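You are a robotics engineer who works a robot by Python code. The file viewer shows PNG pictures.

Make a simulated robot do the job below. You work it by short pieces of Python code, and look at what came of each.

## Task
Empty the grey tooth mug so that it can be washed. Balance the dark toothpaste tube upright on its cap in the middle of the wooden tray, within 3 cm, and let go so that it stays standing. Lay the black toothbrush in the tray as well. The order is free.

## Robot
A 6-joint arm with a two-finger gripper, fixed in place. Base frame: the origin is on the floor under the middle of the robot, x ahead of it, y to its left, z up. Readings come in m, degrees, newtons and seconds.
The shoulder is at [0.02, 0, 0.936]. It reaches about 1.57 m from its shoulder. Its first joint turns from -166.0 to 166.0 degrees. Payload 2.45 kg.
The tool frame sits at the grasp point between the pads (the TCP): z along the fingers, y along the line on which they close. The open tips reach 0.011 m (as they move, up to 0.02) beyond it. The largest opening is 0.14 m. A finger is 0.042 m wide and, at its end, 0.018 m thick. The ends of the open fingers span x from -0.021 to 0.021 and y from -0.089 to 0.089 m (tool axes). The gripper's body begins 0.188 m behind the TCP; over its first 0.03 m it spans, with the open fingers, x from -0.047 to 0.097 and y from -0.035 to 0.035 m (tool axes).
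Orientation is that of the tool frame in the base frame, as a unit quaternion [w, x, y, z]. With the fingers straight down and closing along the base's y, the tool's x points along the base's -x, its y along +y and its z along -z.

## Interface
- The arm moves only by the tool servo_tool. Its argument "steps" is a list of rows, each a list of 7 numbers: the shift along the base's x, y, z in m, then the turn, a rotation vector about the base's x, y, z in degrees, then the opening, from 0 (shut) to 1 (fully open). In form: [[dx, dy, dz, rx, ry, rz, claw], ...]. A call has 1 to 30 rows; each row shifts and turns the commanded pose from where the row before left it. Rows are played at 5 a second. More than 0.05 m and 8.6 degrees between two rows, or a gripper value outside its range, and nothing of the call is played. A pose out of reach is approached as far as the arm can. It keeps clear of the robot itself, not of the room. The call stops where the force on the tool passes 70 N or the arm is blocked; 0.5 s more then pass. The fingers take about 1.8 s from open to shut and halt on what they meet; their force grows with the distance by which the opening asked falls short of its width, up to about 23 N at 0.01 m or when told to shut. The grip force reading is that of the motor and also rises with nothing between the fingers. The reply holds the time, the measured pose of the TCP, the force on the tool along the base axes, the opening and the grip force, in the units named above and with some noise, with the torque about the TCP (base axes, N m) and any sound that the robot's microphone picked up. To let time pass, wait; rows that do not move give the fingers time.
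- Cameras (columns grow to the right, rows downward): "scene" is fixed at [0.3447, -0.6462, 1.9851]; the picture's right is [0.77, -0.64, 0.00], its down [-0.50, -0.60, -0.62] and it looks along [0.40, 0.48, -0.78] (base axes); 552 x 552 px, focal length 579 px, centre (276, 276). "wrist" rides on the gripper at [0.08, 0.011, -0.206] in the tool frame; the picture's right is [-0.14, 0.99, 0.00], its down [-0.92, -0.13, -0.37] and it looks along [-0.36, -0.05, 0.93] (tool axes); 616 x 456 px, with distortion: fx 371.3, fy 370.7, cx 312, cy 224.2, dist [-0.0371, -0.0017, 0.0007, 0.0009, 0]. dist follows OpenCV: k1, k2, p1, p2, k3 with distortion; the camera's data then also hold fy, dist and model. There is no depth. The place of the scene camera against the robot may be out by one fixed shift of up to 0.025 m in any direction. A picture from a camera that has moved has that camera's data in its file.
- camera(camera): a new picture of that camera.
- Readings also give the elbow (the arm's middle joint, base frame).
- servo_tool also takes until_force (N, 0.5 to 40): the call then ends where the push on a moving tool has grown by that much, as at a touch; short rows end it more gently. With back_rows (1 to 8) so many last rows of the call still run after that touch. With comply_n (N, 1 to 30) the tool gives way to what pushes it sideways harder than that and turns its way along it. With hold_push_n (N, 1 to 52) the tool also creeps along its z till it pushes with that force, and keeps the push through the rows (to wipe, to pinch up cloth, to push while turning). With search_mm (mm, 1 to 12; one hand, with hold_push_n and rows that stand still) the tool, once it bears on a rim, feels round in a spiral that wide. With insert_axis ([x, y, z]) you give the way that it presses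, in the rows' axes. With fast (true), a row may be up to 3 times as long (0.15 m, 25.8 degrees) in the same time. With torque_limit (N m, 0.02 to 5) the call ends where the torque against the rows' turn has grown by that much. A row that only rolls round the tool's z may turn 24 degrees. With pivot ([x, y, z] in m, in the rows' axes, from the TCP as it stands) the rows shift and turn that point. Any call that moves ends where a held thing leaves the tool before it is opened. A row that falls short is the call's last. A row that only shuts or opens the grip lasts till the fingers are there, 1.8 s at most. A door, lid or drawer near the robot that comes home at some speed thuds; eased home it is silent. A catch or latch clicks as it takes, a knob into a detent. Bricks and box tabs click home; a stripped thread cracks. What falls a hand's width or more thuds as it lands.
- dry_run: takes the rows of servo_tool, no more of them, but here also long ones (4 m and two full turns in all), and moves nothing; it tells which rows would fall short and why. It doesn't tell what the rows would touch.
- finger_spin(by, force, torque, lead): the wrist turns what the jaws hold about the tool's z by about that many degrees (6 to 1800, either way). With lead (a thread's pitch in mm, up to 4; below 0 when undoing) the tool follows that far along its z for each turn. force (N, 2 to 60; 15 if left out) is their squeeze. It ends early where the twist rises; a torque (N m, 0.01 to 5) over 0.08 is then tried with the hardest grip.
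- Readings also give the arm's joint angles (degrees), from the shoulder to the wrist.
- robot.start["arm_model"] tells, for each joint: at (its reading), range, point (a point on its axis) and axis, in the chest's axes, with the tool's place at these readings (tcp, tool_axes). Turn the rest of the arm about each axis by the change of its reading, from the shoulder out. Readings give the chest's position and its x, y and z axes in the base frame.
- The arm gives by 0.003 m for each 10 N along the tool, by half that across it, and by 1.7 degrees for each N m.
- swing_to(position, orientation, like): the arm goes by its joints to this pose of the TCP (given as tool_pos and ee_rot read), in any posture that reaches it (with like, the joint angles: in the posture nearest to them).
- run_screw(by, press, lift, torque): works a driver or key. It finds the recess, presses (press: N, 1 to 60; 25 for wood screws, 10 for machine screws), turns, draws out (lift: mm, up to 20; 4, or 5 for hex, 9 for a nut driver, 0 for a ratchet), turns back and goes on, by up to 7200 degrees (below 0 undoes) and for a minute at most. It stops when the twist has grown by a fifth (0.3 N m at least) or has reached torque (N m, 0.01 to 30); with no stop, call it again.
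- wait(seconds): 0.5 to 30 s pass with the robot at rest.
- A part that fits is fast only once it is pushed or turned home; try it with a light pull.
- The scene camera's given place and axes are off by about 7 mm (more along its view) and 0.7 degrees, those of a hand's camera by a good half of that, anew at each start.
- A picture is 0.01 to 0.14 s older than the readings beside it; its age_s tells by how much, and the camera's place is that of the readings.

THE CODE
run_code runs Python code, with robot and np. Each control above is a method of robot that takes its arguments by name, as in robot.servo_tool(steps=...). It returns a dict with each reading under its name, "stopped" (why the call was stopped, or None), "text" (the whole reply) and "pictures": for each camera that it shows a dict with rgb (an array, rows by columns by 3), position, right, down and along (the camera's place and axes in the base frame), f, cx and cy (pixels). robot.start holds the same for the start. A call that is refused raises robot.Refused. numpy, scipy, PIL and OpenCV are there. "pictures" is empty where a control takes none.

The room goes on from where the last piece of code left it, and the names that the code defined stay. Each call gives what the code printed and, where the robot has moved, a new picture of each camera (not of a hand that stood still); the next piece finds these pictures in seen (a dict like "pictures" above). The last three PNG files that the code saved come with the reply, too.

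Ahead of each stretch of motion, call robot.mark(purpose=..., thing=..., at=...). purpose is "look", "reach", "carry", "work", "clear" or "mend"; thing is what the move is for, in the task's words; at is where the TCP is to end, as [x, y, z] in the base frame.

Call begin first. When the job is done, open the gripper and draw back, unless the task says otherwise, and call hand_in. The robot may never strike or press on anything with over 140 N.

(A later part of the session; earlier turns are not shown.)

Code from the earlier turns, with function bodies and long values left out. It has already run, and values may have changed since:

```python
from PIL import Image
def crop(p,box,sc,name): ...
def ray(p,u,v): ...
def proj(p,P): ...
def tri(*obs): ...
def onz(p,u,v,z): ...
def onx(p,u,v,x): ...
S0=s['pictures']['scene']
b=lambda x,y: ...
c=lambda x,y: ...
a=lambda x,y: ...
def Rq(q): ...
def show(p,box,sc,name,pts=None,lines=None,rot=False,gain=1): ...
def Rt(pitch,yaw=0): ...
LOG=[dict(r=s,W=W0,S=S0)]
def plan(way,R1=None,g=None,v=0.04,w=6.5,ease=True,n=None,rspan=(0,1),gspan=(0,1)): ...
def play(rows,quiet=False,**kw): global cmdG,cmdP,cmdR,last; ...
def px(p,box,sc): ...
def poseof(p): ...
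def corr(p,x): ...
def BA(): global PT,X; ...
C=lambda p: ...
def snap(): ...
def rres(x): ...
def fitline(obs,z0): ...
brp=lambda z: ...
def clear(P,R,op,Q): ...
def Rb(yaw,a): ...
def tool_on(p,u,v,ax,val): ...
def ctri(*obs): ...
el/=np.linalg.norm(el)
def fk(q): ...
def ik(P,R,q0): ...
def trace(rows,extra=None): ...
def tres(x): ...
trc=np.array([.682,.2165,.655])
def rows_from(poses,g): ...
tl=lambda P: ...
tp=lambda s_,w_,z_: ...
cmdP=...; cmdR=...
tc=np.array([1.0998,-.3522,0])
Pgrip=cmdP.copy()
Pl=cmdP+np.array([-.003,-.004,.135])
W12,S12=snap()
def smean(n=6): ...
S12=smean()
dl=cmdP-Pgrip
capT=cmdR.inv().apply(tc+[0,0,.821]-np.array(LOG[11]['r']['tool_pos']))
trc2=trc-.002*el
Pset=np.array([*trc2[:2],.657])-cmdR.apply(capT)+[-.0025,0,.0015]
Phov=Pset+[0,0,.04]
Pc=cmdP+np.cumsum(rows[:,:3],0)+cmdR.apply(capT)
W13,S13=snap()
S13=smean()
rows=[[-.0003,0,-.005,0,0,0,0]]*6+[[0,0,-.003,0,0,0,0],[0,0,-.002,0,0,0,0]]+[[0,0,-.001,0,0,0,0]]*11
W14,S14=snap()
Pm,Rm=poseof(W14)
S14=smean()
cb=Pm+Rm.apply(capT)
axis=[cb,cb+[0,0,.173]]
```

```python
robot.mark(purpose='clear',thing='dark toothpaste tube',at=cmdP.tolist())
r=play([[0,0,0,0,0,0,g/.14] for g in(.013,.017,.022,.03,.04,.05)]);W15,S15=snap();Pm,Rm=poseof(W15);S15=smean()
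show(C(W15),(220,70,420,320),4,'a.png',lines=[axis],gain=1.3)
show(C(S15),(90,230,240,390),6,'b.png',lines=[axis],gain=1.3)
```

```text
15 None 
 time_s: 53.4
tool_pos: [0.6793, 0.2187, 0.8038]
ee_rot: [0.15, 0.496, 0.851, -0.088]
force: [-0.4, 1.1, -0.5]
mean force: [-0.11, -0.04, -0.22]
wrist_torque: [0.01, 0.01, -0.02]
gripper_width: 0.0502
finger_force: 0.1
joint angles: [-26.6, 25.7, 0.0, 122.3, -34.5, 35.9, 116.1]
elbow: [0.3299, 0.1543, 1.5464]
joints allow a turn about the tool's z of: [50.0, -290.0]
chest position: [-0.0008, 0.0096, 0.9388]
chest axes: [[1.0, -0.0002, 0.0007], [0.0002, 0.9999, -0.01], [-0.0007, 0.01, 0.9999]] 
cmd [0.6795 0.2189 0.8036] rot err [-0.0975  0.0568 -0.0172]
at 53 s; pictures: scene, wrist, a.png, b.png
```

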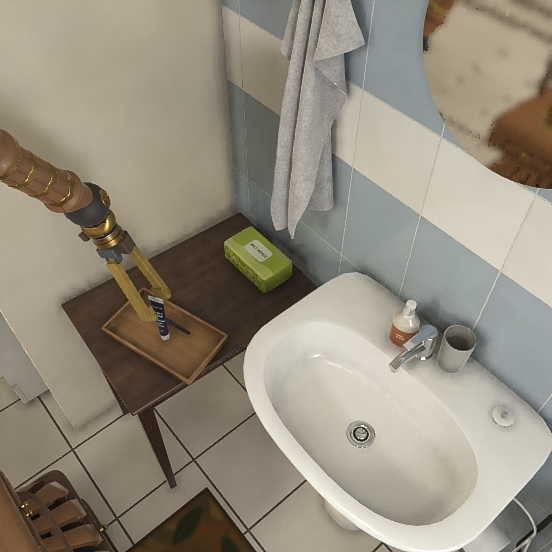

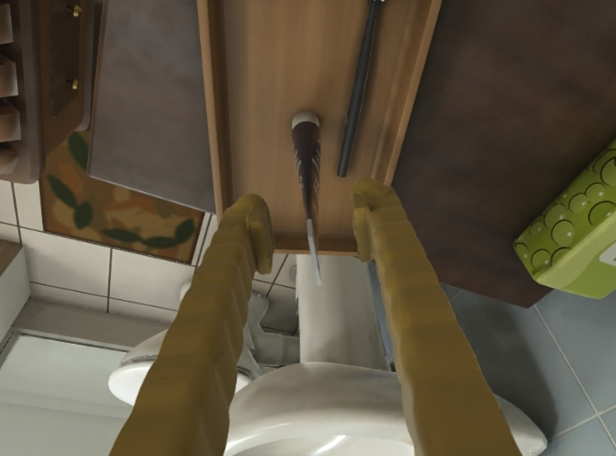

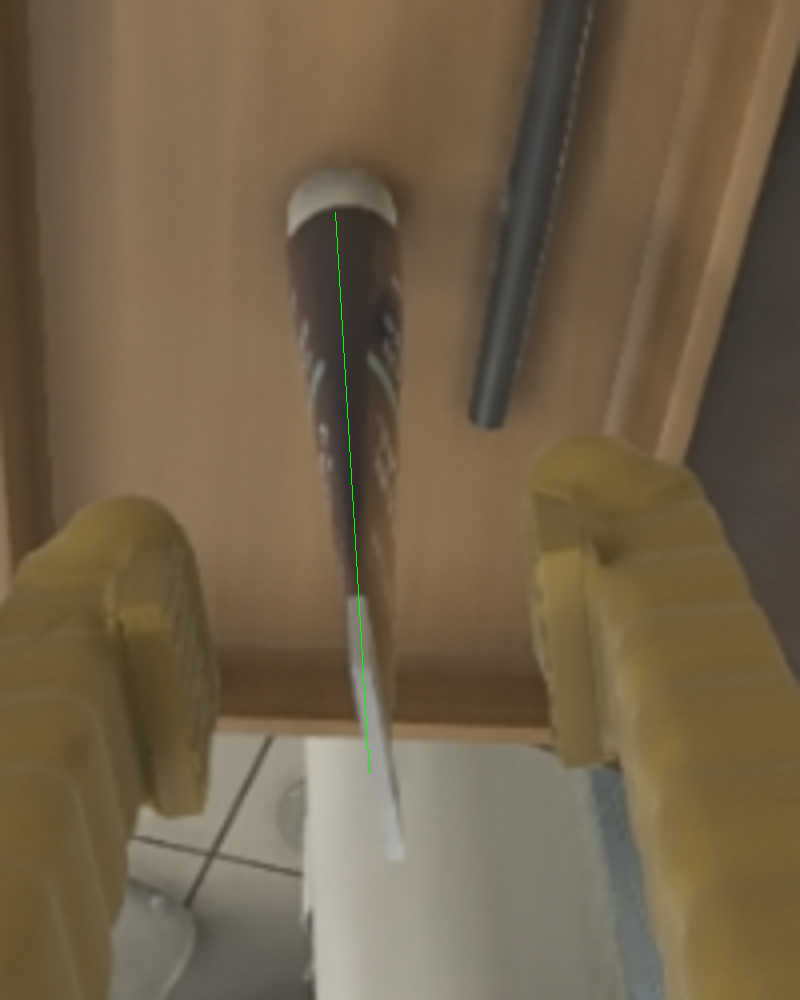

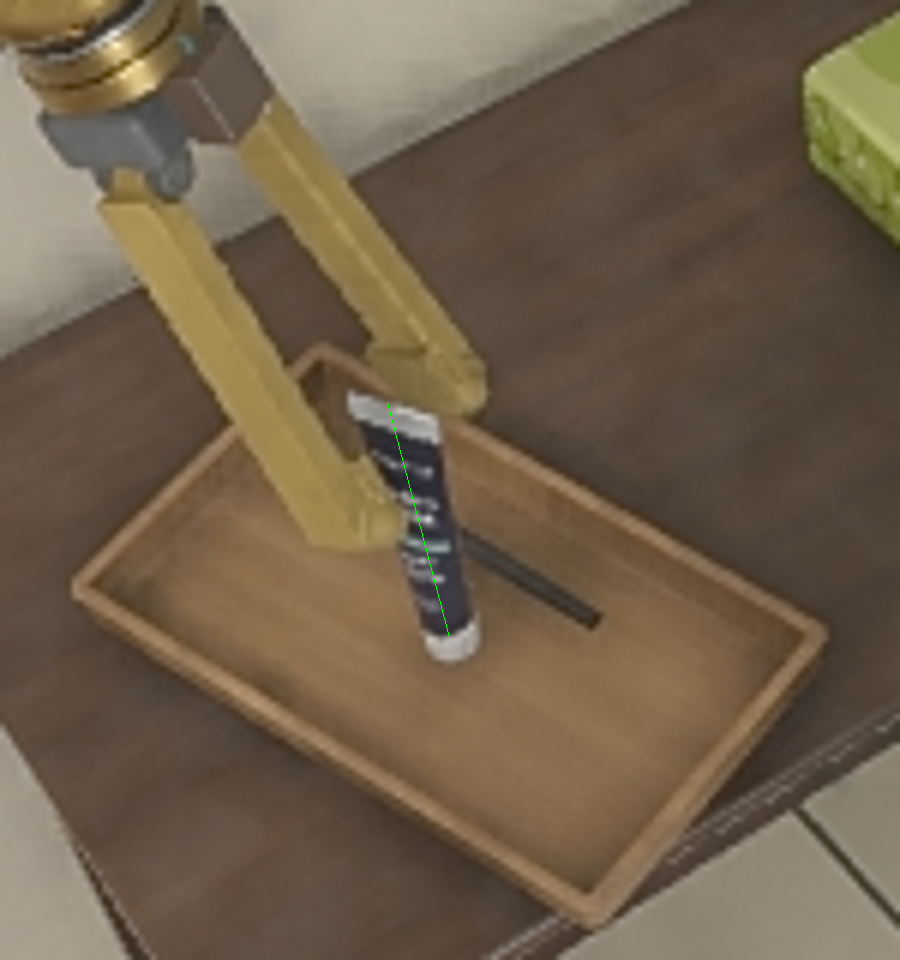

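```python
Pz=cmdP+[0,0,.18]
robot.mark(purpose='clear',thing='dark toothpaste tube',at=Pz.tolist())
r=play(plan([Pz],g=1.0,v=.028));W16,S16=snap();S16=smean()
show(S16,(90,260,240,390),7,'a.png',gain=1.3)
im=np.hstack([np.asarray(S0['rgb'])[280:440,370:530],np.asarray(S16['rgb'])[280:440,370:530]]).astype(np.uint8)
Image.fromarray(im).resize((1280,640),Image.BICUBIC).save('b.png')
df=np.abs(S16['rgb']*S0['rgb'][400:,300:].mean()/S16['rgb'][400:,300:].mean()-S0['rgb']).max(2)
Image.fromarray(np.clip(df*4,0,255).astype(np.uint8)).resize((1104,1104)).save('c.png')
s15=px(S15,(90,230),6)
cen=np.mean([onz(C(S15),*s15(*q)[1:],.678) for q in[(70,588),(322,342),(830,632),(596,931)]],0)
print('tray centre',cen,'tube top',onz(C(S15),*s15(394,404)[1:],.83),'cap',cb)
```

```text
16 None 
 time_s: 55.8
tool_pos: [0.6789, 0.2193, 0.9835]
ee_rot: [0.15, 0.496, 0.851, -0.088]
force: [0.2, 0.7, -0.4]
wrist_torque: [-0.03, -0.02, 0.02]
gripper_width: 0.1398
finger_force: 0.0
joint angles: [-26.6, 14.8, 0.0, 115.1, -25.2, 51.7, 103.1]
elbow: [0.2224, 0.1002, 1.6025]
joints allow a turn about the tool's z of: [60.0, -270.0]
chest position: [-0.0008, 0.0096, 0.9388]
chest axes: [[1.0, -0.0002, 0.0008], [0.0002, 1.0, -0.01], [-0.0008, 0.01, 0.9999]] 
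cmd [0.6795 0.2189 0.9836] rot err [-0.0975  0.0568 -0.0172]
tray centre [0.6825 0.2113 0.678 ] tube top [0.6828 0.2119 0.83  ] cap [0.681  0.2142 0.6569]
at 56 s; pictures: scene, wrist, a.png, b.png, c.png
```

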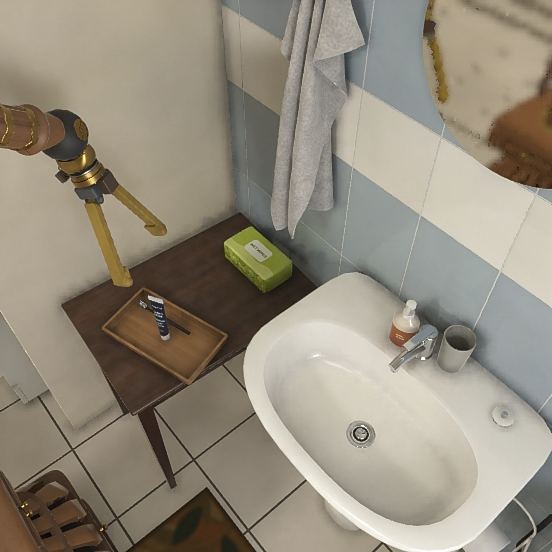

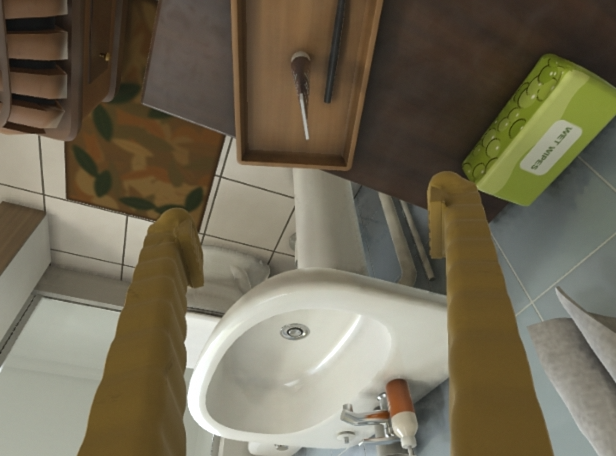

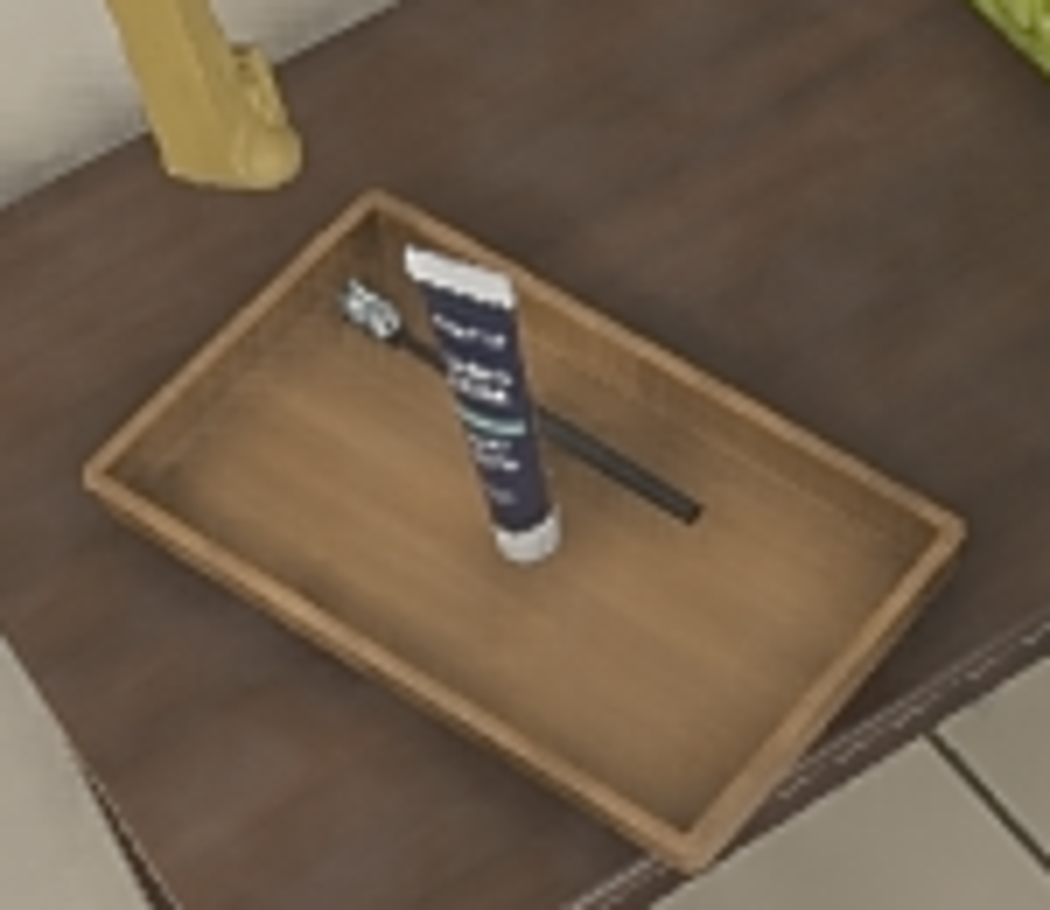

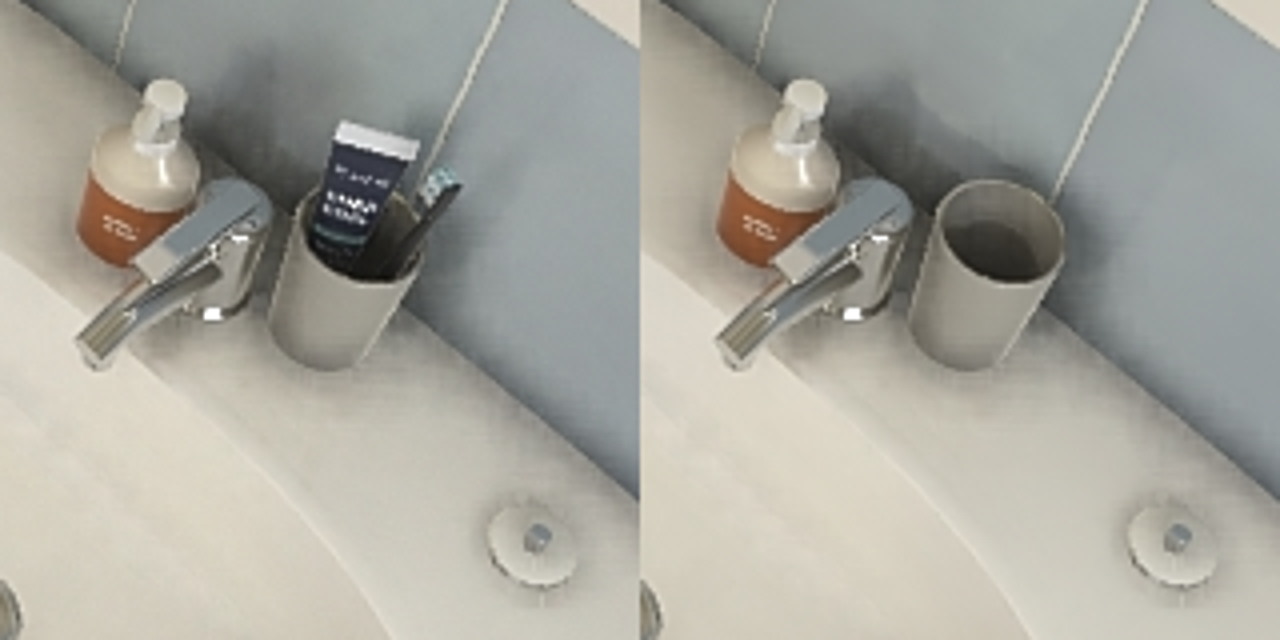

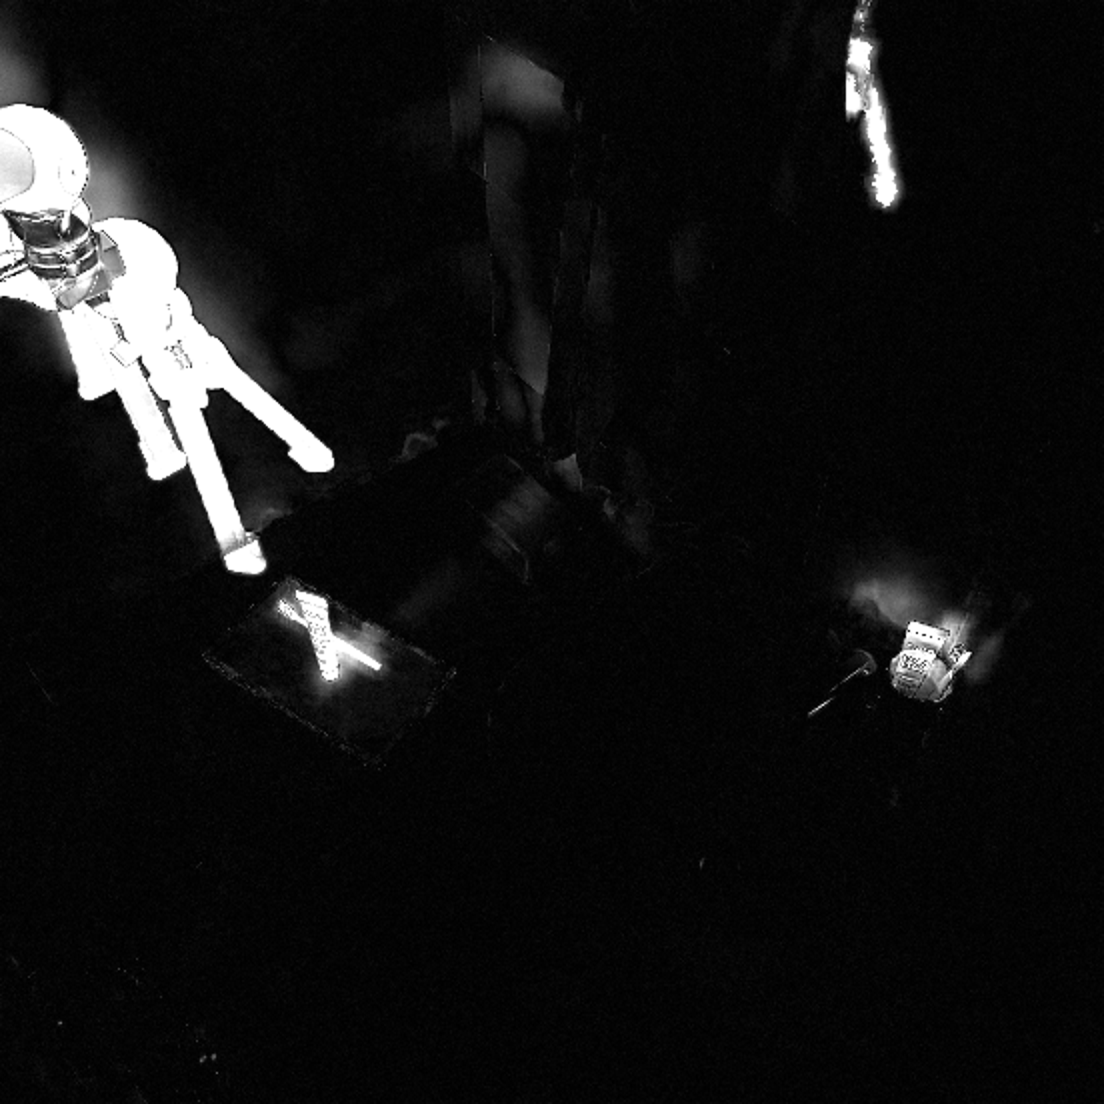

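Request:
hand_in()

```text
Handed in.
```

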